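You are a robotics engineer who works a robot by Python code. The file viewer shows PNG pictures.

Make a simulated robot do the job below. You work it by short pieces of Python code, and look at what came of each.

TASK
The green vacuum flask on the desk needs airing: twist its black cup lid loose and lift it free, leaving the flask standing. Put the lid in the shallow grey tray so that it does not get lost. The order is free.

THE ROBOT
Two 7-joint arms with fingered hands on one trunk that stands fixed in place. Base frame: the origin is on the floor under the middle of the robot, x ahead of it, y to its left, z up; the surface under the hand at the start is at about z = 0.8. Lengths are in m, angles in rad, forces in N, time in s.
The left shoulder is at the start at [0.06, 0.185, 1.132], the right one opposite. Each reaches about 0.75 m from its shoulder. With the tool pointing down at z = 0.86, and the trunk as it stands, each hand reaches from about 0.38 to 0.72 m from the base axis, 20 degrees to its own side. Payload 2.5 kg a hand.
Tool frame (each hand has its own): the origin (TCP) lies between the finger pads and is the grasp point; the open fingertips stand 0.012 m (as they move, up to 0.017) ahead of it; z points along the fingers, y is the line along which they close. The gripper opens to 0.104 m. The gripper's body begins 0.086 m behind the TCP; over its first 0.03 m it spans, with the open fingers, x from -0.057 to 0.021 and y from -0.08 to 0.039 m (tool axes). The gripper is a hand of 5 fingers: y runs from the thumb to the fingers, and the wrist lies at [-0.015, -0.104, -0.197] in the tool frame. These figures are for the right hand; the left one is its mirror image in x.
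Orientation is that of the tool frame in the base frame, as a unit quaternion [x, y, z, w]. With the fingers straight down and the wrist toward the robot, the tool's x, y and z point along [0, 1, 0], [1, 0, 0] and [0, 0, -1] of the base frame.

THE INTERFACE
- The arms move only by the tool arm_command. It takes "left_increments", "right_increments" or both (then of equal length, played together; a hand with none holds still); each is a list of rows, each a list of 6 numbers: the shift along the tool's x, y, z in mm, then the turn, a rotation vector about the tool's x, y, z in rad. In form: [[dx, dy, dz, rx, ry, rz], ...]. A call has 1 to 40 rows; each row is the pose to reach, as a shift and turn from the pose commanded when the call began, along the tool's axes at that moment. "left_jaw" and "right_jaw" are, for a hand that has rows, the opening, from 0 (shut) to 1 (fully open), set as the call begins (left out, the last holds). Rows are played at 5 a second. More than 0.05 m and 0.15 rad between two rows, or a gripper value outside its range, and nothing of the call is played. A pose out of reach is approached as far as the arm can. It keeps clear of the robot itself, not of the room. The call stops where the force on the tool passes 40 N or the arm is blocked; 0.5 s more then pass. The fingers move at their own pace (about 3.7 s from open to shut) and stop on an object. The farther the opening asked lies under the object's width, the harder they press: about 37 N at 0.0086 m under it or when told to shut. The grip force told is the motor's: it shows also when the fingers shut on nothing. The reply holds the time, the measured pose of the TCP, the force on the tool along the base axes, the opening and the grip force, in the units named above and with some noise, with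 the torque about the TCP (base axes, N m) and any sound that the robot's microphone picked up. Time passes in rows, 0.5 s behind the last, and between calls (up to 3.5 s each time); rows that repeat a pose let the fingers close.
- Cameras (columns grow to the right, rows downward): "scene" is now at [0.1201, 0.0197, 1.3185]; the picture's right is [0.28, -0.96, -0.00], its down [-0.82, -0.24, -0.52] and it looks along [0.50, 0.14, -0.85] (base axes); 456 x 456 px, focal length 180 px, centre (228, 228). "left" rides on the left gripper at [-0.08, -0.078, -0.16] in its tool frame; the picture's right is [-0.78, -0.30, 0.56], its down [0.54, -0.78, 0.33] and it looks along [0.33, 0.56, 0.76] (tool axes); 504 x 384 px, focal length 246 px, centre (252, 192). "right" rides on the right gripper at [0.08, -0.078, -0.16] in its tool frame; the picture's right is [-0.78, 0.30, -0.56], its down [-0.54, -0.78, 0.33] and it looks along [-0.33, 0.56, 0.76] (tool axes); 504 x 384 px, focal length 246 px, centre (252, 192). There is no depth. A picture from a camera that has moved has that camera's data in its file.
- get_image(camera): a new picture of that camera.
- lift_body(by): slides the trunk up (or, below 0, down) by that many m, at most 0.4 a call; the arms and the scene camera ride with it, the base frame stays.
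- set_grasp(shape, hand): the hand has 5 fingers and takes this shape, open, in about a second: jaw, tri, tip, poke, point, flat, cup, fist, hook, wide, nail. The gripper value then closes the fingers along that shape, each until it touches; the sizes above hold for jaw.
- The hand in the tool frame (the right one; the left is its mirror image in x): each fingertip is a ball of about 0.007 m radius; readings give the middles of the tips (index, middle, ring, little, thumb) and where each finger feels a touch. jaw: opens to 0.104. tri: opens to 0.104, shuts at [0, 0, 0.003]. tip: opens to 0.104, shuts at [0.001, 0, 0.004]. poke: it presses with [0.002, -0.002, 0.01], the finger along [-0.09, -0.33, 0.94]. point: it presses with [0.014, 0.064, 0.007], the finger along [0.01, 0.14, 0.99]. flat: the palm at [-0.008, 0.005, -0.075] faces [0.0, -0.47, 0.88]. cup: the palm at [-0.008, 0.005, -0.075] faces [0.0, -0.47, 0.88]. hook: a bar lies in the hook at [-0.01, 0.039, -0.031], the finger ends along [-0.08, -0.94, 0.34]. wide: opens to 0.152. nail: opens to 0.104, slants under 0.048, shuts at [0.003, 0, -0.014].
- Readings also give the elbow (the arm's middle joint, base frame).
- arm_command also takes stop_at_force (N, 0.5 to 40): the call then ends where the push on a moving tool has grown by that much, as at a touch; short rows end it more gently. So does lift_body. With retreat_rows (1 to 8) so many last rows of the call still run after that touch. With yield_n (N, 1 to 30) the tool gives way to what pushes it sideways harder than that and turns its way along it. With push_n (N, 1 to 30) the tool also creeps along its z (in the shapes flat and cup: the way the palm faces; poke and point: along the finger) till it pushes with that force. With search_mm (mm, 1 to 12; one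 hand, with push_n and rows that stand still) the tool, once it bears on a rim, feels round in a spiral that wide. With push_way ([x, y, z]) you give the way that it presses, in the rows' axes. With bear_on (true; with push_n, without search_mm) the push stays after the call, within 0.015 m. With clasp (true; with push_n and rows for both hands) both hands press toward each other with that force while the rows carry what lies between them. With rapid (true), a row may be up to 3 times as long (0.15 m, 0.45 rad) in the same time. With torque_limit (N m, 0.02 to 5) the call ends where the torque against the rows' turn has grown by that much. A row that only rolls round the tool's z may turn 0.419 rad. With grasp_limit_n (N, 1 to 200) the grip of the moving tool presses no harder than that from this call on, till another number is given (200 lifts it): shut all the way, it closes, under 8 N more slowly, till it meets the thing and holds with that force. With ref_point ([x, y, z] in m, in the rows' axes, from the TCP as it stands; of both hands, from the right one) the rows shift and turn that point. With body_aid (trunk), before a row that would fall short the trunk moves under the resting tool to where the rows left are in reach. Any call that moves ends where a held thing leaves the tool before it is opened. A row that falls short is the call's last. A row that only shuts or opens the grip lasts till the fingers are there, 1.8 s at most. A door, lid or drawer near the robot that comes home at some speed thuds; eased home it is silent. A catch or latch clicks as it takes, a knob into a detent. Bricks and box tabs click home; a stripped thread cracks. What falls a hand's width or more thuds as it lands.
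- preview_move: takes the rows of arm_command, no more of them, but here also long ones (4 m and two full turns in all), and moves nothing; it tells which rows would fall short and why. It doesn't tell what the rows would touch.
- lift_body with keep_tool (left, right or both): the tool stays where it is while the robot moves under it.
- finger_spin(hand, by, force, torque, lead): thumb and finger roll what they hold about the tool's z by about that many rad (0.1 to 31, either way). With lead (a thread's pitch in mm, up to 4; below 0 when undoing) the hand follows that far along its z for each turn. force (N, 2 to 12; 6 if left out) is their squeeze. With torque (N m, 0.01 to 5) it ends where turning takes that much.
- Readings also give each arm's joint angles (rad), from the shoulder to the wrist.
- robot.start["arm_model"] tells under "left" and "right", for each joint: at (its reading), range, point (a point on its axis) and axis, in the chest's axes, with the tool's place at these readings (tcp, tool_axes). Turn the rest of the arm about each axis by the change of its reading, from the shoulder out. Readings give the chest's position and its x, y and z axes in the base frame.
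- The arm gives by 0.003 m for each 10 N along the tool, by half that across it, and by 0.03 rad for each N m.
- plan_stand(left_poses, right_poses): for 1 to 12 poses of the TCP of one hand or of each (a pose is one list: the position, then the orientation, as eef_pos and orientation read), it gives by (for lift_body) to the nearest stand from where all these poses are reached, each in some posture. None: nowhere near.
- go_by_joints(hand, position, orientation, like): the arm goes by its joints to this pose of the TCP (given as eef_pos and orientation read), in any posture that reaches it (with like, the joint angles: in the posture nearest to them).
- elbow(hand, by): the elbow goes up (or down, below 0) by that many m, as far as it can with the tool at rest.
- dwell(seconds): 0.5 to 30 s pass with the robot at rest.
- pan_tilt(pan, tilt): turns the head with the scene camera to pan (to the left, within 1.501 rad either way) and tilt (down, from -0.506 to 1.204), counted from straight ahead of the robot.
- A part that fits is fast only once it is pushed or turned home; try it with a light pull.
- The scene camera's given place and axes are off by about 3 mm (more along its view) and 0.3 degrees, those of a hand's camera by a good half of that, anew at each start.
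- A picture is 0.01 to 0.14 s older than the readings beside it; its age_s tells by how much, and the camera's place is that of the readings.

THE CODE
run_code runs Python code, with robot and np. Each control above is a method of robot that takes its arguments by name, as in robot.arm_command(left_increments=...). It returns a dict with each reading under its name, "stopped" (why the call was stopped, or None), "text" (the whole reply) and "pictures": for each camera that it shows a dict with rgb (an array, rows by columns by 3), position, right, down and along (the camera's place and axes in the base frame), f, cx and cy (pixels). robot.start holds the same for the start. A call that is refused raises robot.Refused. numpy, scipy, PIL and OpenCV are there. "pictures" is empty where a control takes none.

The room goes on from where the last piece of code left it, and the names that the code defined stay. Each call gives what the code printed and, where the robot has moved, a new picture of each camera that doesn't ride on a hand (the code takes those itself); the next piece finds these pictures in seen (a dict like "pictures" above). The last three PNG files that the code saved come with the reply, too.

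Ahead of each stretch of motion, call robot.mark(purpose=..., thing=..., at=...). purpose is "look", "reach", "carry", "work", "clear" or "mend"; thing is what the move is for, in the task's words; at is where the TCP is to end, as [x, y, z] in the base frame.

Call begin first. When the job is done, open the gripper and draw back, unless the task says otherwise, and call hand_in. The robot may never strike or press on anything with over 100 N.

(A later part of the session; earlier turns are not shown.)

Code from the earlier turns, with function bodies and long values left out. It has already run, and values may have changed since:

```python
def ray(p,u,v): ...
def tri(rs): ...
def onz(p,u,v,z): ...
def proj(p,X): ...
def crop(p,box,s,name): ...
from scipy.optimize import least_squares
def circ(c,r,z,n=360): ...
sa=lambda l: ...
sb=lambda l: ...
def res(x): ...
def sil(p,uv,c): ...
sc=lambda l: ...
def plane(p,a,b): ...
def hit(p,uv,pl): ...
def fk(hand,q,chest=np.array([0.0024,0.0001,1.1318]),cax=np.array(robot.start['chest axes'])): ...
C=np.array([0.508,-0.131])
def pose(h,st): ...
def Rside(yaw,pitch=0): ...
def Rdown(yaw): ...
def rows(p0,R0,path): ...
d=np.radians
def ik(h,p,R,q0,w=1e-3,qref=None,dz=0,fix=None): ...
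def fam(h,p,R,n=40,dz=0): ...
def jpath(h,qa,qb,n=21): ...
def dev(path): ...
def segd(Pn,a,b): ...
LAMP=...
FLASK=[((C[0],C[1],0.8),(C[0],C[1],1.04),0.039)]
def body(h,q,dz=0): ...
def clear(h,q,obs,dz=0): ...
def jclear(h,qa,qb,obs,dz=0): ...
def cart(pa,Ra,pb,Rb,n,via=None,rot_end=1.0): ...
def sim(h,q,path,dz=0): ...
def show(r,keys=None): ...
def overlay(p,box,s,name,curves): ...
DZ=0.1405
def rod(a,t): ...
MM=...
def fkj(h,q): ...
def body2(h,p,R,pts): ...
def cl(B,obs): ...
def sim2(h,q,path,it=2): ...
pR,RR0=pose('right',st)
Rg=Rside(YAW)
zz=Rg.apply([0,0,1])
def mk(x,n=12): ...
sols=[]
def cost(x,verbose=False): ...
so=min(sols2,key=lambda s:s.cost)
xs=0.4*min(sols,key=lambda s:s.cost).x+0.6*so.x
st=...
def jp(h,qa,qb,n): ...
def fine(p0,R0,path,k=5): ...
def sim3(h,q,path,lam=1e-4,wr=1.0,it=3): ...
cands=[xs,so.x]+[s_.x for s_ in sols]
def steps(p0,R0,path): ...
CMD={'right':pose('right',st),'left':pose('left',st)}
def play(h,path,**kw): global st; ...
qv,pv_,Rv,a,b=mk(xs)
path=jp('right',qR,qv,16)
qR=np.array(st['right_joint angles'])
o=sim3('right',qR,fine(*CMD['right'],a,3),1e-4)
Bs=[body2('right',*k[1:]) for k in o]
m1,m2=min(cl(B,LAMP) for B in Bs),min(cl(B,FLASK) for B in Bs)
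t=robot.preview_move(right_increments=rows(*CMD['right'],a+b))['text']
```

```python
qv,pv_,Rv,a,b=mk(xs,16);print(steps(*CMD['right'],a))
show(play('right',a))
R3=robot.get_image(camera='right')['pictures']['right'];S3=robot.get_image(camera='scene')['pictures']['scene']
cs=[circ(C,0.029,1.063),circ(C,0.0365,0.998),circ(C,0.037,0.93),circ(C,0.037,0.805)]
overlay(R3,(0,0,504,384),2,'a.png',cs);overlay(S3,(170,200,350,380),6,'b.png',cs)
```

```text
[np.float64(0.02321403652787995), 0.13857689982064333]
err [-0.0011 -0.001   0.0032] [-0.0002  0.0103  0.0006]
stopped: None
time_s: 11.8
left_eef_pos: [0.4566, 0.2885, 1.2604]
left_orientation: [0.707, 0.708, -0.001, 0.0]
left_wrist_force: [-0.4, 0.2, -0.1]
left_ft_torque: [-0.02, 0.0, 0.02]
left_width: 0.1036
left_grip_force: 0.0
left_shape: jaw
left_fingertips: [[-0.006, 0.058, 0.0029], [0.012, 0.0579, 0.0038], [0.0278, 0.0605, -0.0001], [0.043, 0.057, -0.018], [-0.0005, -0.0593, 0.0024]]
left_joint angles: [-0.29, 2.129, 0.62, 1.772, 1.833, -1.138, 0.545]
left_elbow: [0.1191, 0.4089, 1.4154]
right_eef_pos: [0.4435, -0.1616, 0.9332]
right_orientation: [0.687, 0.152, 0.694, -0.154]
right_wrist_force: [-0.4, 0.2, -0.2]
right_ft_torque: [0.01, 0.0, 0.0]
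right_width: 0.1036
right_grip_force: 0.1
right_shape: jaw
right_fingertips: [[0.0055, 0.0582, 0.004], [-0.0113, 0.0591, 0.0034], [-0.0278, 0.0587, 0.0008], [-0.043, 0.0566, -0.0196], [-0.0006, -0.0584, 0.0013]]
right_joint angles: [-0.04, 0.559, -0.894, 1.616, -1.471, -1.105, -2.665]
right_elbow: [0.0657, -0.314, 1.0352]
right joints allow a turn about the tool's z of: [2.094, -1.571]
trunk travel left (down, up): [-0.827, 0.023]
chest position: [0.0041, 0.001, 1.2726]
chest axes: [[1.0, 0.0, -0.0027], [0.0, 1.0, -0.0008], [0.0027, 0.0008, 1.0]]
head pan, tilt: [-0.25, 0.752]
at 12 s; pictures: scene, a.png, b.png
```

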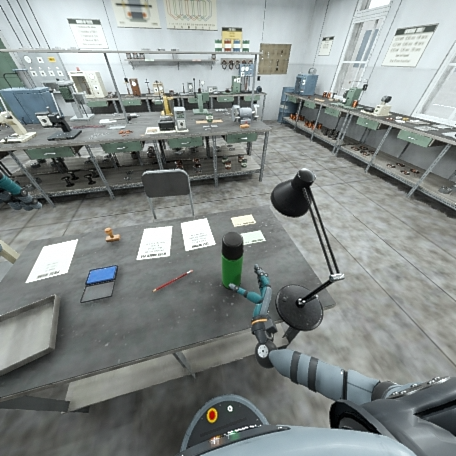

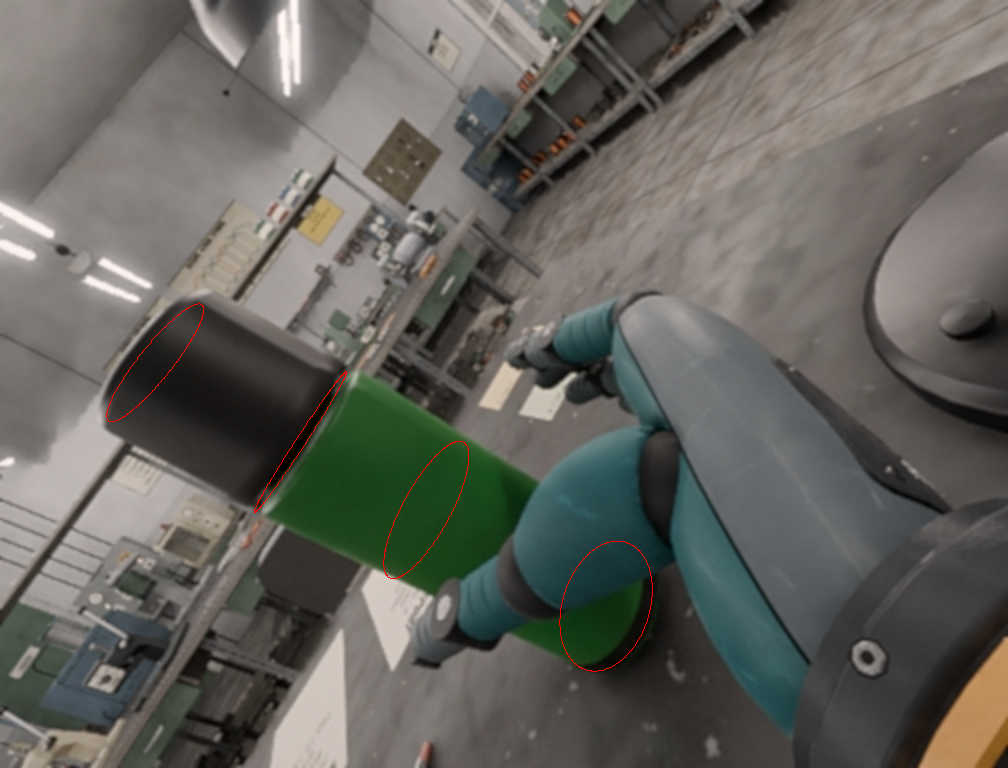

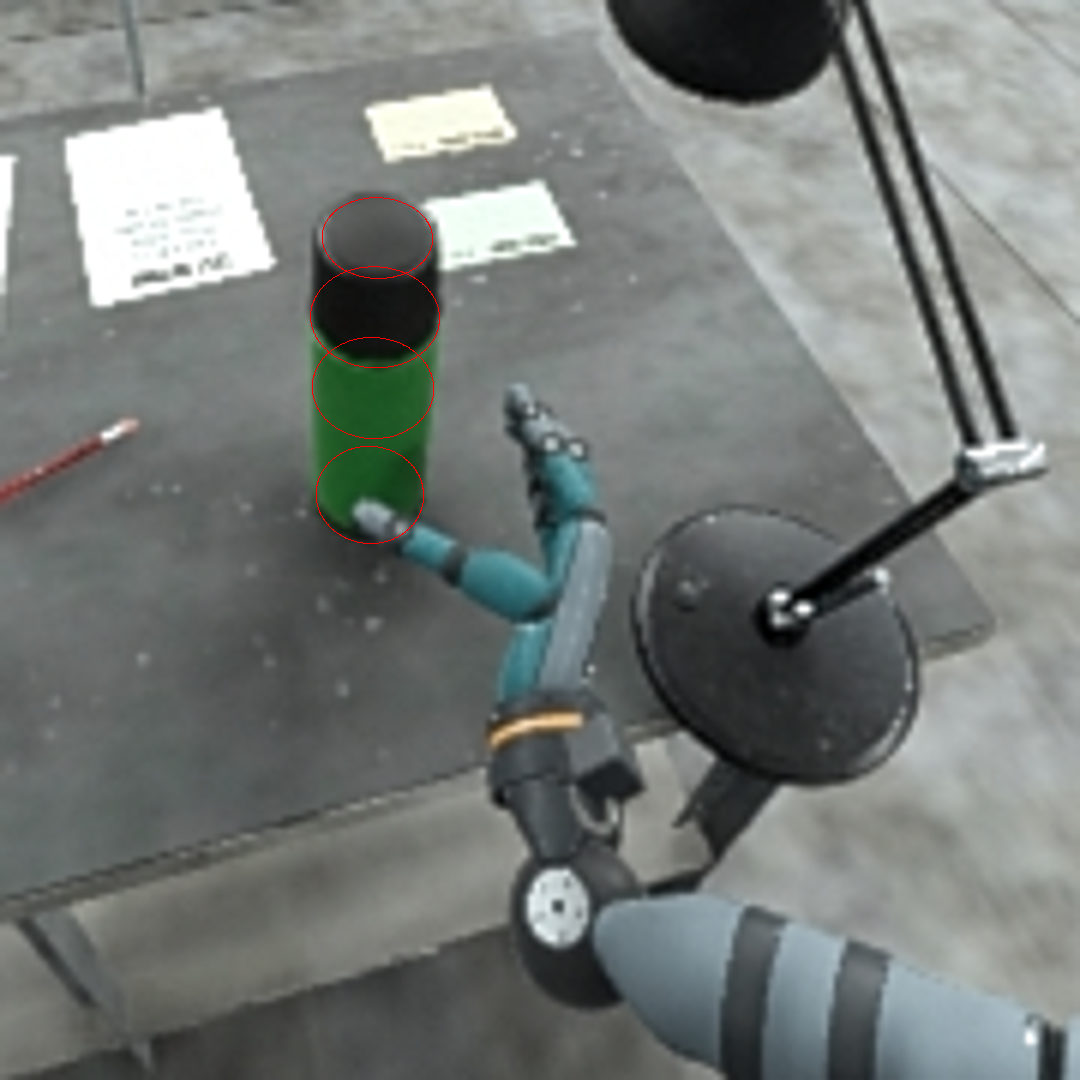

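```python
C=np.array([0.5095,-0.131])
pg2=np.r_[C,0.93]+0.007*zz
def brief(r,h):
    print('t',r['time_s'],'stopped:',r['stopped'])
    for l in r['text'].split('\n'):
        if not l.startswith(('left' if h=='right' else 'right','chest','trunk','head','time_s')):print('  ',l)
brief(play('right',cart(*CMD['right'],pg2,Rg,5)),'right')
brief(play('right',[(pg2,Rg)]*2,right_jaw=0.0),'right')
R4=robot.get_image(camera='right')['pictures']['right'];S4=robot.get_image(camera='scene')['pictures']['scene']
cs=[circ(C,0.029,1.063),circ(C,0.0365,0.998),circ(C,0.037,0.805)]
overlay(R4,(0,0,504,384),2,'a.png',cs);overlay(S4,(170,200,350,380),6,'b.png',cs)
```

```text
err [-0.0021 -0.0004  0.0029] [0.0001 0.0089 0.0009]
t 13.2 stopped: None
   right_eef_pos: [0.5137, -0.1284, 0.9329]
   right_orientation: [0.687, 0.152, 0.693, -0.154]
   right_wrist_force: [-0.5, 0.2, -0.2]
   right_ft_torque: [0.0, 0.0, 0.03]
   right_width: 0.1036
   right_grip_force: 0.1
   right_shape: jaw
   right_fingertips: [[0.0055, 0.0582, 0.004], [-0.0113, 0.0591, 0.0034], [-0.0278, 0.0587, 0.0008], [-0.043, 0.0566, -0.0196], [-0.0006, -0.0584, 0.0013]]
   right_joint angles: [0.161, 0.38, -0.885, 1.395, -1.428, -1.007, -2.712]
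   right_elbow: [0.1108, -0.2717, 1.0198]
   right joints allow a turn about the tool's z of: [1.92, -1.396]
err [-0.001  -0.0006  0.0016] [ 0.0001 -0.0012 -0.0055]
t 15.8 stopped: None
   right_eef_pos: [0.5148, -0.1286, 0.9316]
   right_orientation: [0.69, 0.155, 0.69, -0.151]
   right_wrist_force: [0.9, -1.7, 0.4]
   right_mean force: [0.23, -0.71, 0.08]
   right_ft_torque: [-0.26, -0.09, 0.03]
   right_width: 0.053
   right_grip_force: 36.5
   right_shape: jaw
   right_fingertips: [[0.0062, 0.0396, 0.0037], [-0.0109, 0.0402, 0.0043], [-0.028, 0.0416, 0.0005], [-0.0428, 0.0418, -0.0125], [0.0014, -0.0362, 0.0027]]
   right_touch: [[0.0059, 0.0362, -0.0006], [-0.0106, 0.0354, 0.0028], [-0.0278, 0.0363, -0.0008], [-0.044, 0.0355, -0.0198], [0.0007, -0.0338, -0.0007]]
   right_joint angles: [0.161, 0.382, -0.885, 1.396, -1.421, -1.004, -2.728]
   right_elbow: [0.1135, -0.2736, 1.0247]
   right joints allow a turn about the tool's z of: [1.92, -1.396]
at 16 s; pictures: scene, a.png, b.png
```

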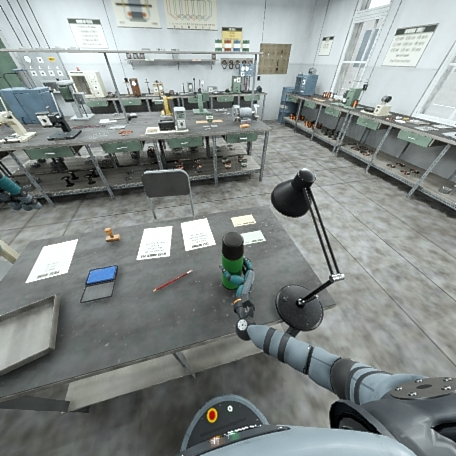

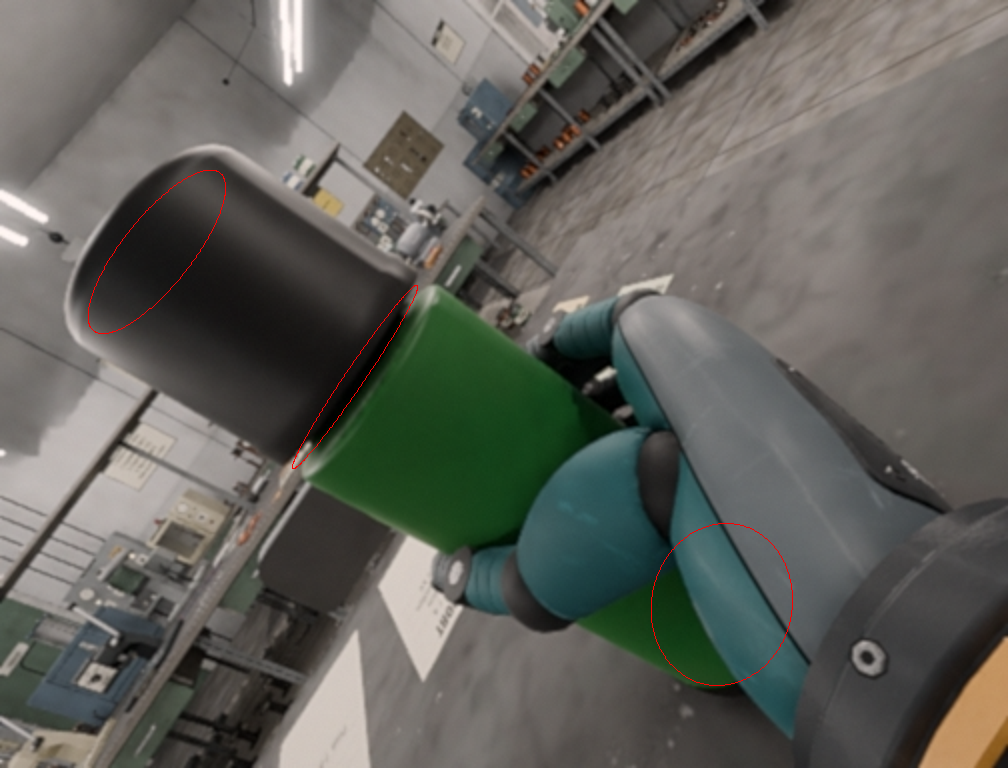

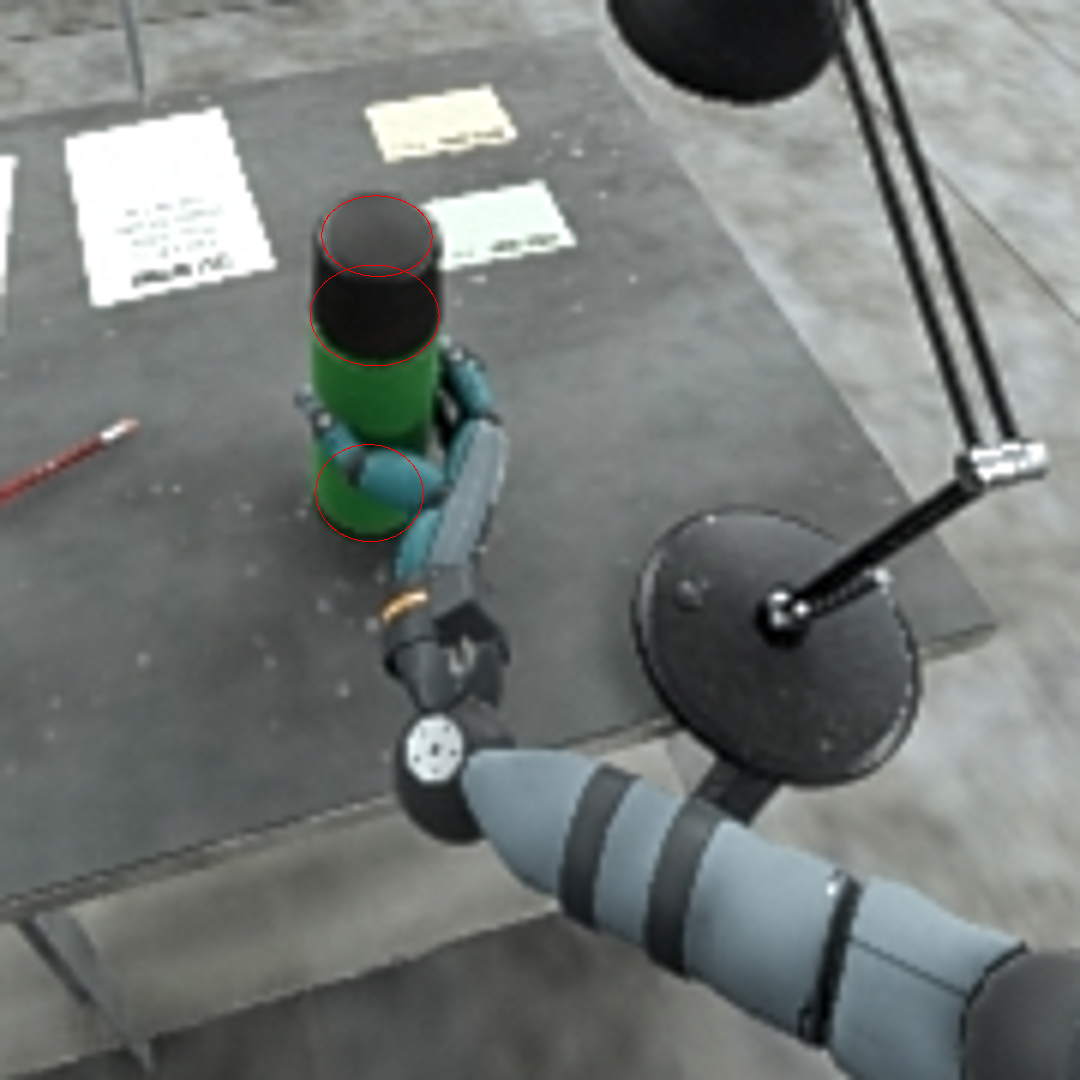

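```python
crop(R4,(20,55,330,365),4,'a.png')
def edge_refine(p,u,v,n,w=4):
    from scipy.ndimage import map_coordinates
    n=np.array(n,float);n/=np.linalg.norm(n);tt=np.array([-n[1],n[0]]);s=np.linspace(-w,w,81);im=p['rgb'].astype(float)
    prof=np.mean([[map_coordinates(im[:,:,c],[v-0.5+s*n[1]+k*tt[1],u-0.5+s*n[0]+k*tt[0]],order=3) for c in range(3)] for k in (-2,-1,0,1,2)],0)
    g=np.linalg.norm(np.gradient(prof,axis=1),axis=0);i=g.argmax();return u+s[i]*n[0],v+s[i]*n[1]
for uv in [(260,166),(320,206),(380,246),(460,300),(510,338),(110,362),(180,403),(260,448),(330,492),(410,533),(610,640),(670,671)]:
    e=edge_refine(R4,uv[0]/2,uv[1]/2,(0.53,-0.85));print(uv,np.round(np.array(e)*2),sil(R4,e,C))
print(R4['position'])
for uv in [(313,260),(312,300),(440,260),(440,300)]:
    e=edge_refine(S4,170+uv[0]/6,200+uv[1]/6,(1,0),2);print(uv,sil(S4,e,C))
qL=np.array(st['left_joint angles'])
qR=np.array(st['right_joint angles']);BR=body2('right',*fkj('right',qR)[:3]);RIGHTARM=[(p,p,r_) for p,r_ in zip(*BR)]
ZG=1.033
for a0 in [-85,-90]:
  for q3 in [-2.2,-1.8,-1.4,-1.0]:
    ppre=np.r_[C,1.115]
    q,e=ik('left',ppre,Rdown(d(a0)),np.array([1.7,0,q3,0.8,2.3,-1.0,-0.8]),dz=DZ,fix=(2,q3))
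    print(a0,q.round(2),'%.4f dev %.3f minz %.3f flask %.3f lamp %.3f'%(e,dev(jpath('left',qL,q)),min(p[2] for p,_ in jp('left',qL,q,30)),jclear('left',qL,q,FLASK,DZ),jclear('left',qL,q,LAMP,DZ)))
    path=cart(ppre,Rdown(d(a0)),np.r_[C,ZG],Rdown(d(a0)),4)+[(np.r_[C,ZG],Rdown(d(x))) for x in range(a0+5,31,5)]
    o=sim3('left',q,path)
    for k in range(3,len(o),4):print('    ',a0+5*(k-3),o[k][0].round(2),'%.4f'%np.linalg.norm(o[k][1]-path[k][0]),'right %.3f'%cl(body2('left',*o[k][1:]),RIGHTARM))
```

```text
(260, 166) [260. 166.] (np.float64(-0.0376), np.float64(1.055))
(320, 206) [318. 209.] (np.float64(-0.0375), np.float64(1.0357))
(380, 246) [378. 249.] (np.float64(-0.0385), np.float64(1.0147))
(460, 300) [460. 300.] (np.float64(-0.0409), np.float64(0.9837))
(510, 338) [510. 338.] (np.float64(-0.0407), np.float64(0.9611))
(110, 362) [109. 363.] (np.float64(0.0344), np.float64(1.0553))
(180, 403) [180. 403.] (np.float64(0.0351), np.float64(1.035))
(260, 448) [256. 455.] (np.float64(0.038), np.float64(1.0096))
(330, 492) [329. 494.] (np.float64(0.0384), np.float64(0.9843))
(410, 533) [409. 534.] (np.float64(0.0379), np.float64(0.9535))
(610, 640) [609. 641.] (np.float64(0.0386), np.float64(0.8552))
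(670, 671) [669. 672.] (np.float64(0.0385), np.float64(0.818))
[ 0.3354 -0.1229  1.0124]
(313, 260) (np.float64(0.0338), np.float64(1.0448))
(312, 300) (np.float64(0.0351), np.float64(1.0117))
(440, 260) (np.float64(-0.0353), np.float64(1.0483))
(440, 300) (np.float64(-0.0374), np.float64(1.0158))
-85 [ 1.9  -0.13 -2.2   0.79  2.82 -0.94 -0.96] 0.0000 dev 0.152 minz 1.081 flask 0.009 lamp 0.065
     -85 [ 1.74 -0.14 -2.24  0.8   2.78 -0.8  -1.03] 0.0000 right 0.069
     -65 [ 1.92 -0.15 -2.43  1.1   2.81 -0.44 -0.6 ] 0.0000 right 0.071
     -45 [ 2.1  -0.32 -2.57  1.27  2.85 -0.21 -0.09] 0.0413 right 0.075
     -25 [ 2.27 -0.4  -2.57  1.33  2.78 -0.19  0.53] 0.0903 right 0.082
     -5 [ 2.26 -0.4  -2.57  1.27  2.28 -0.42  1.34] 0.0654 right 0.103
     15 [ 2.02 -0.4  -2.48  1.07  1.87 -0.94  1.75] 0.0488 right 0.094
-85 [ 1.75 -0.06 -1.8   0.79  2.31 -1.04 -0.79] 0.0000 dev 0.168 minz 1.070 flask 0.022 lamp 0.065
     -85 [ 1.59 -0.06 -1.85  0.8   2.26 -0.9  -0.85] 0.0000 right 0.069
     -65 [ 1.76 -0.02 -2.09  1.1   2.15 -0.58 -0.24] 0.0000 right 0.071
     -45 [ 1.99 -0.18 -2.43  1.26  2.08 -0.33  0.46] 0.0000 right 0.074
     -25 [ 2.16 -0.4  -2.57  1.31  2.06 -0.3   1.08] 0.0347 right 0.067
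     -5 [ 2.11 -0.4  -2.56  1.24  1.86 -0.61  1.54] 0.0249 right 0.084
     15 [ 1.99 -0.4  -2.43  1.07  1.8  -0.98  1.76] 0.0389 right 0.088
-85 [ 1.59 -0.06 -1.4   0.79  1.86 -1.19 -0.69] 0.0000 dev 0.187 minz 1.057 flask 0.023 lamp 0.065
     -85 [ 1.43 -0.05 -1.46  0.8   1.81 -1.06 -0.75] 0.0000 right 0.069
     -65 [ 1.49  0.06 -1.61  1.1   1.59 -0.85 -0.11] 0.0000 right 0.071
     -45 [ 1.58  0.06 -1.75  1.26  1.3  -0.83  0.57] 0.0000 right 0.074
     -25 [ 1.62 -0.01 -1.8   1.3   1.1  -0.99  1.09] 0.0000 right 0.074
     -5 [ 1.62 -0.13 -1.81  1.23  1.05 -1.21  1.45] 0.0000 right 0.071
     15 [ 1.61 -0.28 -1.81  1.05  1.07 -1.41  1.69] 0.0000 right 0.067
-85 [ 1.43 -0.12 -1.    0.79  1.45 -1.36 -0.68] 0.0000 dev 0.207 minz 1.041 flask 0.022 lamp 0.065
     -85 [ 1.27 -0.1  -1.06  0.8   1.4  -1.23 -0.75] 0.0000 right 0.069
     -65 [ 1.23  0.   -1.14  1.1   1.17 -1.13 -0.18] 0.0000 right 0.071
     -45 [ 1.21  0.02 -1.2   1.26  0.89 -1.17  0.36] 0.0000 right 0.074
     -25 [ 1.21 -0.04 -1.23  1.3   0.66 -1.33  0.8 ] 0.0000 right 0.074
     -5 [ 1.21 -0.14 -1.25  1.23  0.51 -1.51  1.14] 0.0000 right 0.071
     15 [ 1.23 -0.29 -1.25  1.05  0.42 -1.67  1.41] 0.0000 right 0.067
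-90 [ 1.87 -0.17 -2.2   0.68  2.85 -1.05 -1.08] 0.0000 dev 0.165 minz 1.065 flask -0.002 lamp 0.065
     -90 [ 1.7  -0.17 -2.24  0.69  2.82 -0.91 -1.15] 0.0000 right 0.068
     -70 [ 1.88 -0.14 -2.39  1.04  2.84 -0.51 -0.74] 0.0000 right 0.071
     -50 [ 2.05 -0.27 -2.57  1.23  2.86 -0.25 -0.24] 0.0169 right 0.079
     -30 [ 2.23 -0.4  -2.57  1.33  2.82 -0.17  0.37] 0.0835 right 0.071
     -10 [ 2.3  -0.4  -2.57  1.3   2.47 -0.32  1.11] 0.0863 right 0.104
     10 [ 2.07 -0.4  -2.53  1.13  1.9  -0.83  1.7 ] 0.0485 right 0.095
     30 [ 1.87 -0.4  -2.35  0.86  1.77 -1.24  1.87] 0.0633 right 0.095
-90 [ 1.74 -0.11 -1.8   0.68  2.37 -1.12 -0.93] 0.0000 dev 0.178 minz 1.059 flask 0.014 lamp 0.065
     -90 [ 1.58 -0.11 -1.85  0.69  2.33 -0.99 -1.  ] 0.0000 right 0.068
     -70 [ 1.72 -0.02 -2.05  1.04  2.23 -0.63 -0.42] 0.0000 right 0.071
     -50 [ 1.95 -0.14 -2.38  1.23  2.16 -0.36  0.24] 0.0000 right 0.074
     -30 [ 2.15 -0.4  -2.57  1.31  2.19 -0.24  0.87] 0.0456 right 0.061
     -10 [ 2.14 -0.4  -2.57  1.26  1.91 -0.51  1.45] 0.0165 right 0.086
     10 [ 2.03 -0.4  -2.47  1.12  1.82 -0.88  1.71] 0.0356 right 0.088
     30 [ 1.85 -0.4  -2.33  0.86  1.73 -1.25  1.87] 0.0598 right 0.094
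-90 [ 1.6  -0.1  -1.4   0.68  1.93 -1.25 -0.84] 0.0000 dev 0.194 minz 1.050 flask 0.018 lamp 0.065
     -90 [ 1.44 -0.1  -1.45  0.69  1.88 -1.12 -0.91] 0.0000 right 0.068
     -70 [ 1.49  0.04 -1.6   1.04  1.69 -0.87 -0.28] 0.0000 right 0.071
     -50 [ 1.59  0.06 -1.76  1.23  1.4  -0.79  0.41] 0.0000 right 0.074
     -30 [ 1.64  0.   -1.84  1.3   1.17 -0.91  1.  ] 0.0000 right 0.075
     -10 [ 1.66 -0.1  -1.86  1.26  1.09 -1.12  1.39] 0.0000 right 0.072
     10 [ 1.65 -0.24 -1.86  1.11  1.11 -1.33  1.65] 0.0000 right 0.067
     30 [ 1.6  -0.4  -1.86  0.81  1.16 -1.51  1.81] 0.0101 right 0.068
-90 [ 1.46 -0.16 -1.    0.68  1.51 -1.39 -0.82] 0.0000 dev 0.211 minz 1.038 flask 0.020 lamp 0.065
     -90 [ 1.3  -0.14 -1.05  0.69  1.46 -1.27 -0.89] 0.0000 right 0.068
     -70 [ 1.24 -0.01 -1.14  1.04  1.25 -1.14 -0.31] 0.0000 right 0.071
     -50 [ 1.23  0.03 -1.21  1.23  0.98 -1.14  0.24] 0.0000 right 0.074
     -30 [ 1.23 -0.01 -1.25  1.3   0.73 -1.27  0.71] 0.0000 right 0.075
     -10 [ 1.23 -0.11 -1.27  1.26  0.56 -1.46  1.07] 0.0000 right 0.072
     10 [ 1.24 -0.25 -1.27  1.11  0.46 -1.63  1.36] 0.0000 right 0.067
     30 [ 1.27 -0.4  -1.25  0.82  0.41 -1.74  1.59] 0.0146 right 0.066
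at 16 s; pictures: a.png
```

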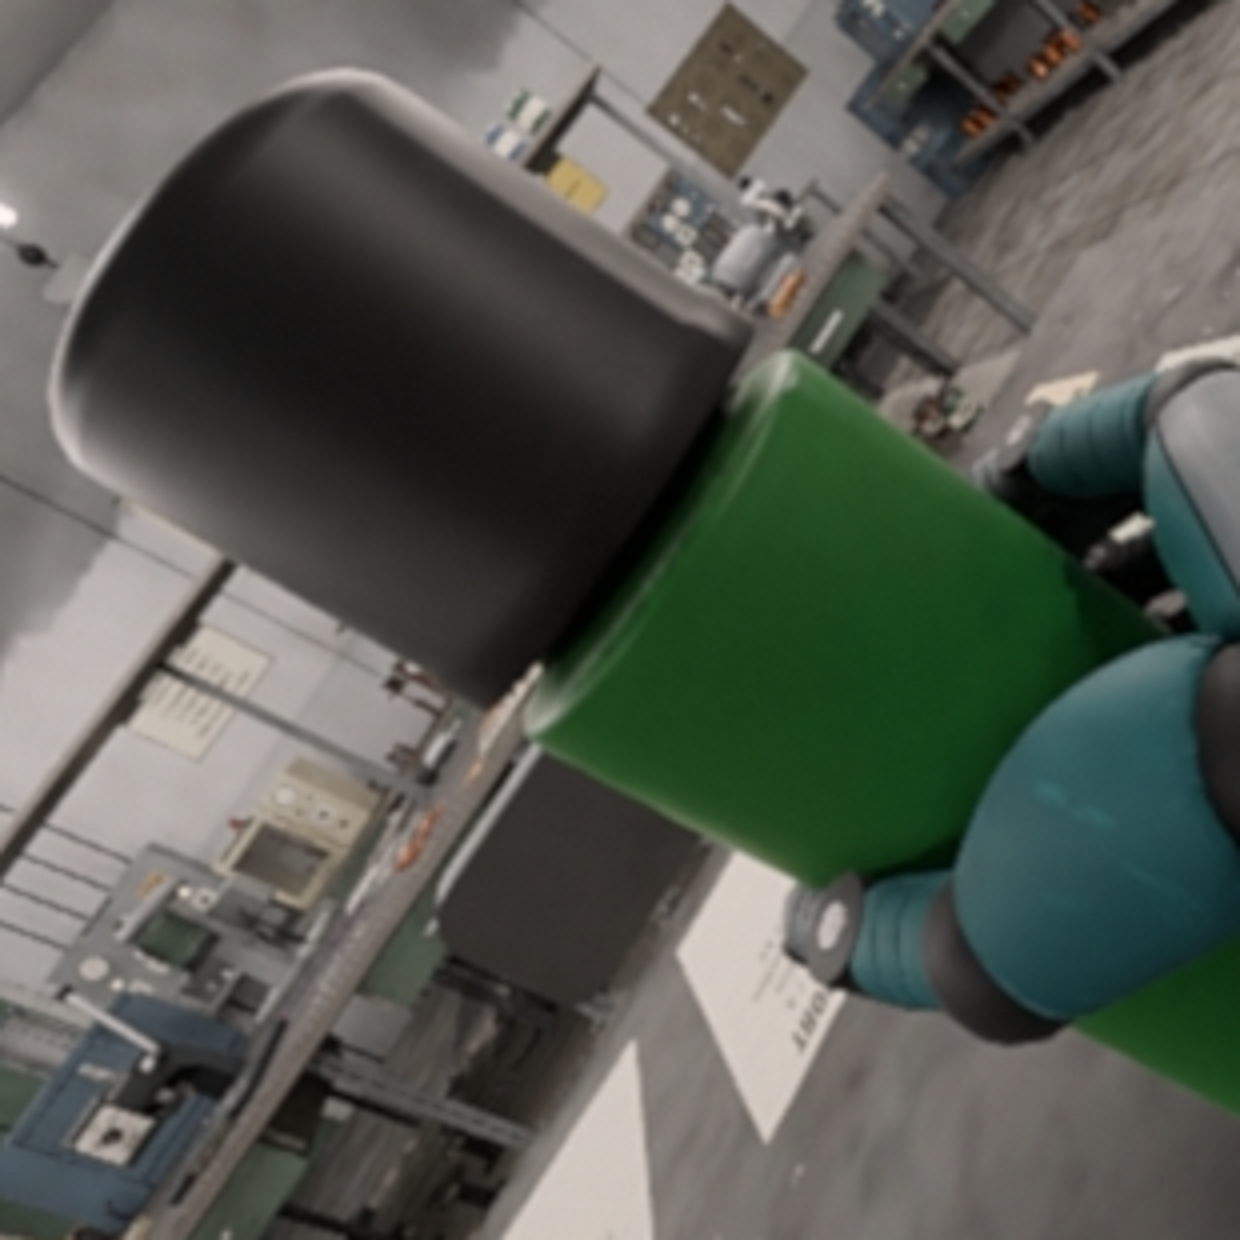

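```python
ppre=np.array([0.503,-0.115,1.135]);Rpre=Rdown(d(-75))
q,e=ik('left',ppre,Rpre,np.array([1.7,0,-1.5,0.8,2.0,-1.0,-0.8]),dz=DZ,fix=(2,-1.5))
print(q.round(2),'%.4f dev %.3f minz %.3f flask %.3f lamp %.3f right %.3f'%(e,dev(jpath('left',qL,q)),min(p[2] for p,_ in jp('left',qL,q,30)),jclear('left',qL,q,FLASK,DZ),jclear('left',qL,q,LAMP,DZ),jclear('left',qL,q,RIGHTARM,DZ)))
robot.mark(purpose="reach",thing="black cup lid",at=[0.505,-0.132,ZG])
st=robot.set_grasp(shape='tri',hand='left');brief(st,'left')
try:
    st=robot.go_by_joints(hand='left',position=ppre.tolist(),orientation=Rpre.as_quat().tolist(),like=q.tolist());show(st)
    CMD['left']=(ppre,Rpre)
    L5=robot.get_image(camera='left')['pictures']['left'];overlay(L5,(0,0,504,384),2,'a.png',cs)
except robot.Refused as e:print('refused',e)
```

```text
[ 1.67  0.09 -1.5   1.06  1.84 -1.08 -0.37] 0.0000 dev 0.156 minz 1.093 flask 0.048 lamp 0.082 right 0.164
t 16.7 stopped: None
   left_eef_pos: [0.4562, 0.2886, 1.2605]
   left_orientation: [0.707, 0.708, -0.001, 0.0]
   left_wrist_force: [0.4, -0.2, 1.1]
   left_ft_torque: [0.03, 0.01, 0.02]
   left_width: 0.1019
   left_grip_force: 0.0
   left_shape: tri
   left_fingertips: [[-0.0088, 0.0579, 0.0023], [0.01, 0.0588, 0.004], [0.0244, -0.0069, -0.0523], [0.036, -0.0091, -0.0576], [-0.0005, -0.0593, 0.0024]]
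   left_joint angles: [-0.286, 2.128, 0.618, 1.773, 1.833, -1.14, 0.546]
   left_elbow: [0.1191, 0.4089, 1.4154]
stopped: None
time_s: 21.8
left_eef_pos: [0.502, -0.1142, 1.1349]
left_orientation: [0.992, 0.129, -0.001, -0.001]
left_wrist_force: [-0.3, 0.1, 0.1]
left_ft_torque: [0.01, 0.01, 0.0]
left_width: 0.1019
left_grip_force: 0.0
left_shape: tri
left_fingertips: [[-0.0088, 0.0579, 0.0023], [0.01, 0.0588, 0.004], [0.025, -0.0074, -0.0556], [0.0352, -0.0083, -0.0612], [0.0008, -0.0595, 0.0014]]
left_joint angles: [1.66, 0.091, -1.459, 1.066, 1.808, -1.107, -0.367]
left_elbow: [0.3245, 0.1911, 1.2962]
right_eef_pos: [0.5148, -0.1283, 0.9327]
right_orientation: [0.69, 0.153, 0.69, -0.153]
right_wrist_force: [0.2, 0.2, 2.2]
right_ft_torque: [-0.1, -0.01, 0.0]
right_width: 0.0529
right_grip_force: 37.6
right_shape: jaw
right_fingertips: [[0.0062, 0.0396, 0.0037], [-0.0109, 0.0402, 0.0043], [-0.028, 0.0416, 0.0005], [-0.0413, 0.0421, -0.0133], [0.0014, -0.0362, 0.0027]]
right_touch: [[0.0057, 0.0358, 0.0007], [-0.0109, 0.0348, 0.0019], [-0.028, 0.0374, -0.0008], [-0.0429, 0.0372, -0.0185], [0.0014, -0.0348, -0.0006]]
right_joint angles: [0.166, 0.391, -0.897, 1.414, -1.4, -1.016, -2.737]
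right_elbow: [0.1155, -0.274, 1.0191]
trunk travel left (down, up): [-0.827, 0.023]
chest position: [0.0052, -0.0005, 1.2701]
chest axes: [[1.0, 0.0, -0.0036], [0.0, 1.0, 0.0005], [0.0036, -0.0005, 1.0]]
head pan, tilt: [-0.25, 0.752]
at 22 s; pictures: scene, a.png
```

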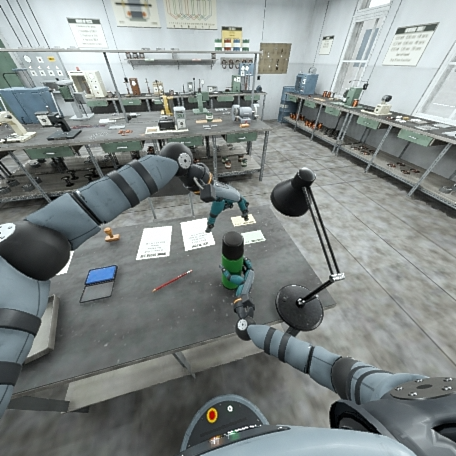

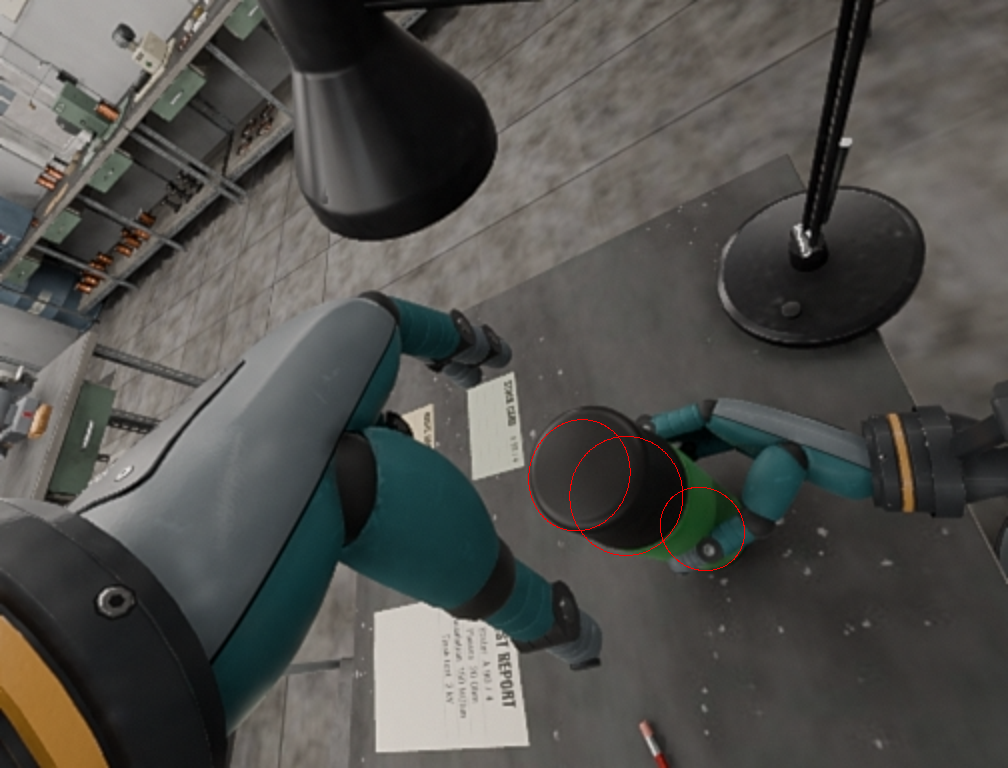

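```python
R5=robot.get_image(camera='right')['pictures']['right'];S5=robot.get_image(camera='scene')['pictures']['scene']
crop(L5,(255,190,355,290),10,'a.png');crop(R5,(0,0,330,330),3,'b.png');crop(S5,(180,160,290,280),9,'c.png')
```

```text
at 22 s; pictures: a.png, b.png, c.png
```

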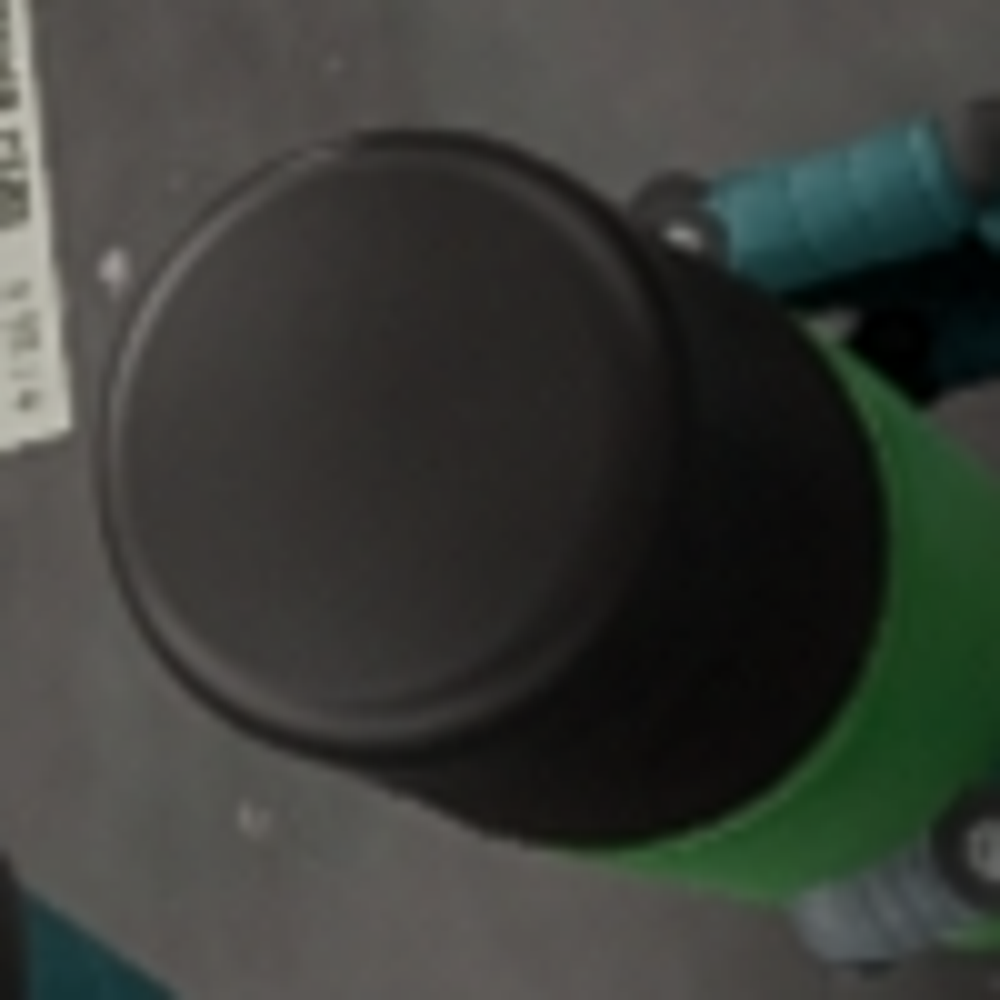

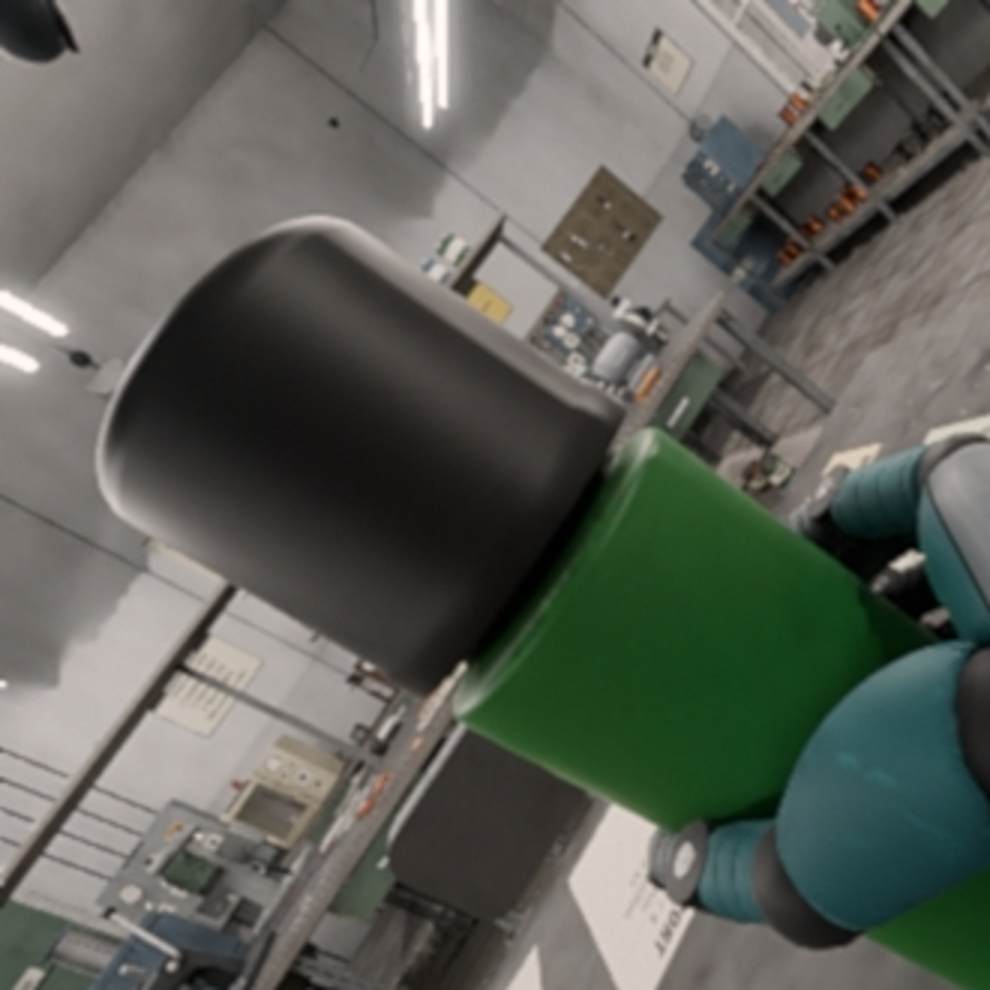

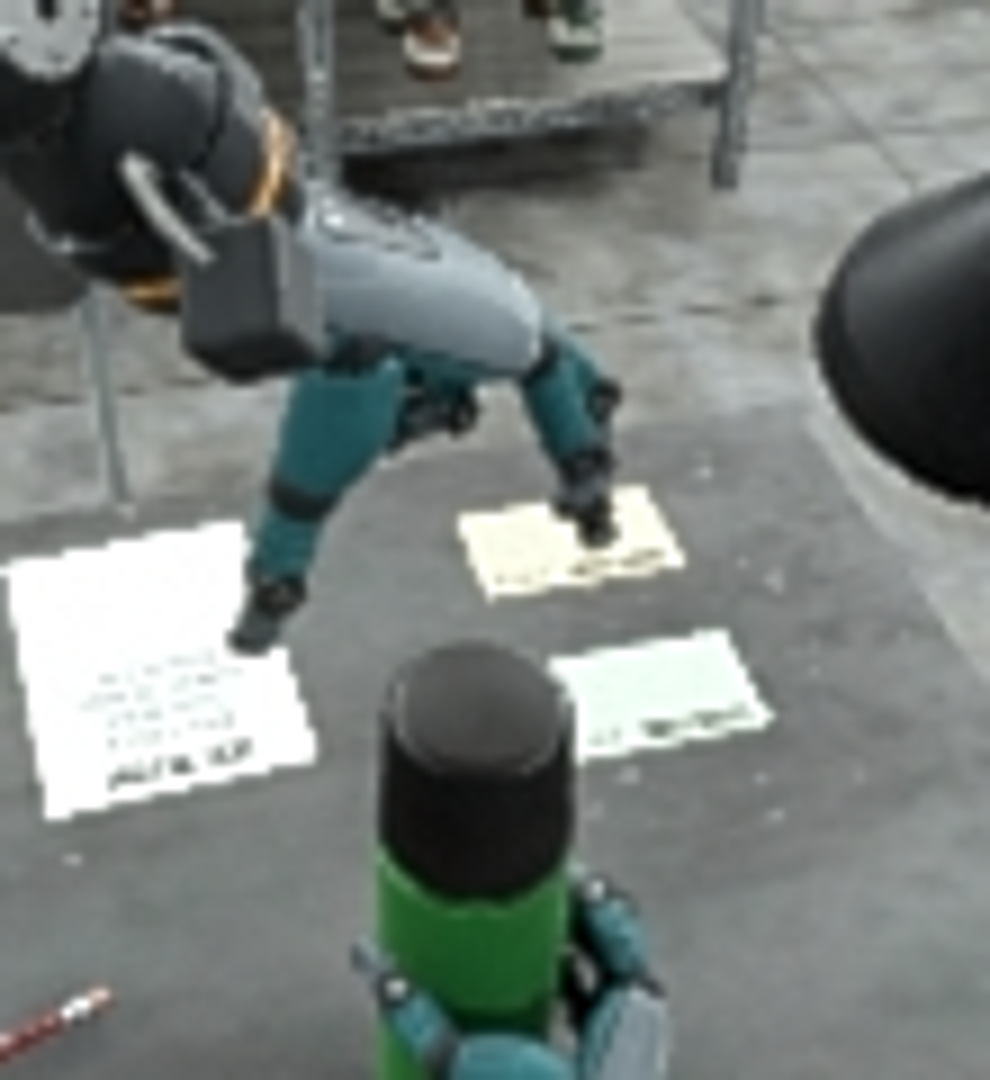

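```python
la=lambda l:np.array(l)/10+[255,190];rb=lambda l:np.array(l)/3;scc=lambda l:np.array(l)/9+[180,160]
obs=[(L5,la([(98,450),(112,330),(175,225),(270,155),(400,127),(520,145),(110,560),(160,660),(240,735),(320,765)]),0),
(L5,la([(780,303),(850,390),(888,520),(875,640),(815,750),(720,822),(610,848),(520,840)]),1),
(R5,rb([(97,460),(112,390),(165,312),(235,250),(305,217)]),0),
(R5,rb([(626,408),(425,694)]),1),
(S5,scc([(420,885),(475,902),(535,887)]),1),(S5,scc([(480,641),(420,660),(540,665)]),0)]
def res(x):
    out=[]
    for p,uv,k in obs:
        pr=proj(p,circ(x[:2],x[2+2*k],x[3+2*k],3000))
        out+=[np.linalg.norm(pr-u,axis=1).min() for u in uv]
    return np.array(out)
s=least_squares(res,[0.506,-0.133,0.034,1.061,0.037,1.001],x_scale=1e-3,diff_step=1e-5);print(s.x,s.fun.round(2))
for uv in [(400,256),(560,377),(160,534),(350,643)]:print(sil(R5,rb(uv),s.x[:2]))
pL,RL=pose('left',st)
pln=(pL+RL.apply([0.026,0,0]),RL.apply([1,0,0]))
for uv in [(462,436),(400,450)]:print(RL.inv().apply(hit(S5,scc(uv),pln)-pL))
```

```text
[ 0.5053 -0.1339  0.0328  1.0644  0.037   1.0013] [1.02 0.14 0.37 0.14 0.16 0.94 0.72 0.27 0.69 1.2  0.13 0.17 0.28 0.14 0.06 0.03 0.14 0.14 1.56 1.44 1.11 0.58 0.94 0.86 0.31 0.79 0.88 1.06 0.69 0.38 0.29]
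(np.float64(-0.0352), np.float64(1.0512))
(np.float64(-0.0344), np.float64(1.0152))
(np.float64(0.033), np.float64(1.0554))
(np.float64(0.0343), np.float64(1.019))
[ 0.026   0.0258 -0.029 ]
[ 0.026   0.0035 -0.0317]
at 22 s; pictures: none, as the robot has not moved
```

```python
CL=np.array([0.5055,-0.134]);ZG=1.048;A0=-92
pgl=np.r_[CL,ZG]
path=cart(*CMD['left'],pgl,Rdown(d(A0)),8,via=np.r_[CL,1.10],rot_end=0.7)
tw=[(pgl,Rdown(d(x))) for x in range(A0+5,35,5)]
t=robot.preview_move(left_increments=rows(*CMD['left'],path+tw))['text'];print(t)
t=robot.preview_move(left_increments=rows(*CMD['left'],path))['text'];print(t)
if t.startswith('every'):
    brief(play('left',path),'left')
    if st['stopped'] is None and np.linalg.norm(st['left_wrist_force'])<3:
        show(play('left',[path[-1]]*2,left_jaw=0.0))
    R6=robot.get_image(camera='right')['pictures']['right'];L6=robot.get_image(camera='left')['pictures']['left']
    crop(R6,(0,0,504,384),2,'a.png');crop(L6,(0,0,504,384),2,'b.png')
```

```text
left hand would fall short: row 33 (row 33: the arm would meet the robot's body; short by 0.001 m and 0.087 rad; no clear posture reaches the last pose from here; it does with the tool turned by [-0.052, -0.262, 0.0] rad about the base axes; with body_aid the robot looks for a place from which the rows are in reach)
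left fingertips at the last pose, as now bent (base frame): [[0.559, -0.11, 1.045], [0.55, -0.094, 1.044], [0.486, -0.117, 1.103], [0.479, -0.108, 1.109], [0.455, -0.167, 1.046]]
every row is in reach
left fingertips at the last pose, as now bent (base frame): [[0.494, -0.192, 1.045], [0.512, -0.193, 1.044], [0.531, -0.128, 1.103], [0.542, -0.127, 1.109], [0.508, -0.074, 1.046]]
err [ 0.0004 -0.0006 -0.0018] [ 0.004  -0.0001 -0.0049]
t 24.0 stopped: None
   left_eef_pos: [0.5059, -0.1346, 1.0462]
   left_orientation: [1.0, -0.015, 0.0, -0.002]
   left_wrist_force: [-0.3, 0.9, 0.0]
   left_ft_torque: [0.02, 0.0, 0.0]
   left_width: 0.1019
   left_grip_force: 0.0
   left_shape: tri
   left_fingertips: [[-0.0088, 0.0579, 0.0023], [0.01, 0.0588, 0.004], [0.025, -0.0074, -0.0556], [0.0352, -0.0083, -0.0612], [0.0008, -0.0595, 0.0014]]
   left_joint angles: [1.454, -0.112, -1.396, 0.682, 1.848, -1.175, -0.918]
   left_elbow: [0.3277, 0.136, 1.2432]
   left joints allow a turn about the tool's z of: [0.0, -1.92]
err [-0.0006 -0.0002 -0.0016] [ 0.006  -0.0021 -0.0049]
stopped: None
time_s: 26.3
left_eef_pos: [0.5049, -0.1342, 1.0464]
left_orientation: [1.0, -0.015, -0.001, -0.003]
left_wrist_force: [0.5, 0.6, 0.7]
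left_mean force: [0.38, -0.05, -0.01]
left_ft_torque: [0.12, 0.02, 0.03]
left_width: 0.0552
left_grip_force: 37.2
left_shape: tri
left_fingertips: [[-0.0104, 0.0403, 0.0045], [0.0091, 0.0397, 0.0037], [0.0248, -0.0069, -0.0625], [0.0361, -0.0074, -0.0667], [-0.0001, -0.0401, 0.0028]]
left_touch: [[-0.009, 0.0362, 0.0043], [0.0081, 0.0364, 0.0044], -, -, [-0.0012, -0.0347, 0.0028]]
left_joint angles: [1.457, -0.113, -1.396, 0.679, 1.847, -1.176, -0.915]
left_elbow: [0.3268, 0.1374, 1.2442]
right_eef_pos: [0.5145, -0.1284, 0.9329]
right_orientation: [0.691, 0.152, 0.69, -0.153]
right_wrist_force: [-0.5, 0.6, 3.6]
right_mean force: [0.05, 1.15, 2.73]
right_ft_torque: [-0.06, 0.05, -0.07]
right_width: 0.0528
right_grip_force: 36.8
right_shape: jaw
right_fingertips: [[0.0062, 0.0396, 0.0037], [-0.0113, 0.0395, 0.0044], [-0.028, 0.0416, 0.0005], [-0.0434, 0.044, -0.0131], [0.0007, -0.0386, 0.0031]]
right_touch: [[0.0065, 0.0364, 0.0009], [-0.0103, 0.0359, 0.0022], [-0.0277, 0.0371, -0.0014], [-0.0437, 0.036, -0.0235], [0.0002, -0.0346, -0.0005]]
right_joint angles: [0.164, 0.391, -0.897, 1.415, -1.398, -1.016, -2.74]
right_elbow: [0.1155, -0.274, 1.0191]
left joints allow a turn about the tool's z of: [0.0, -1.92]
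trunk travel left (down, up): [-0.827, 0.023]
chest position: [0.005, -0.0007, 1.2701]
chest axes: [[1.0, 0.0001, -0.0034], [-0.0001, 1.0, 0.0007], [0.0034, -0.0007, 1.0]]
head pan, tilt: [-0.25, 0.752]
at 26 s; pictures: scene, a.png, b.png
```

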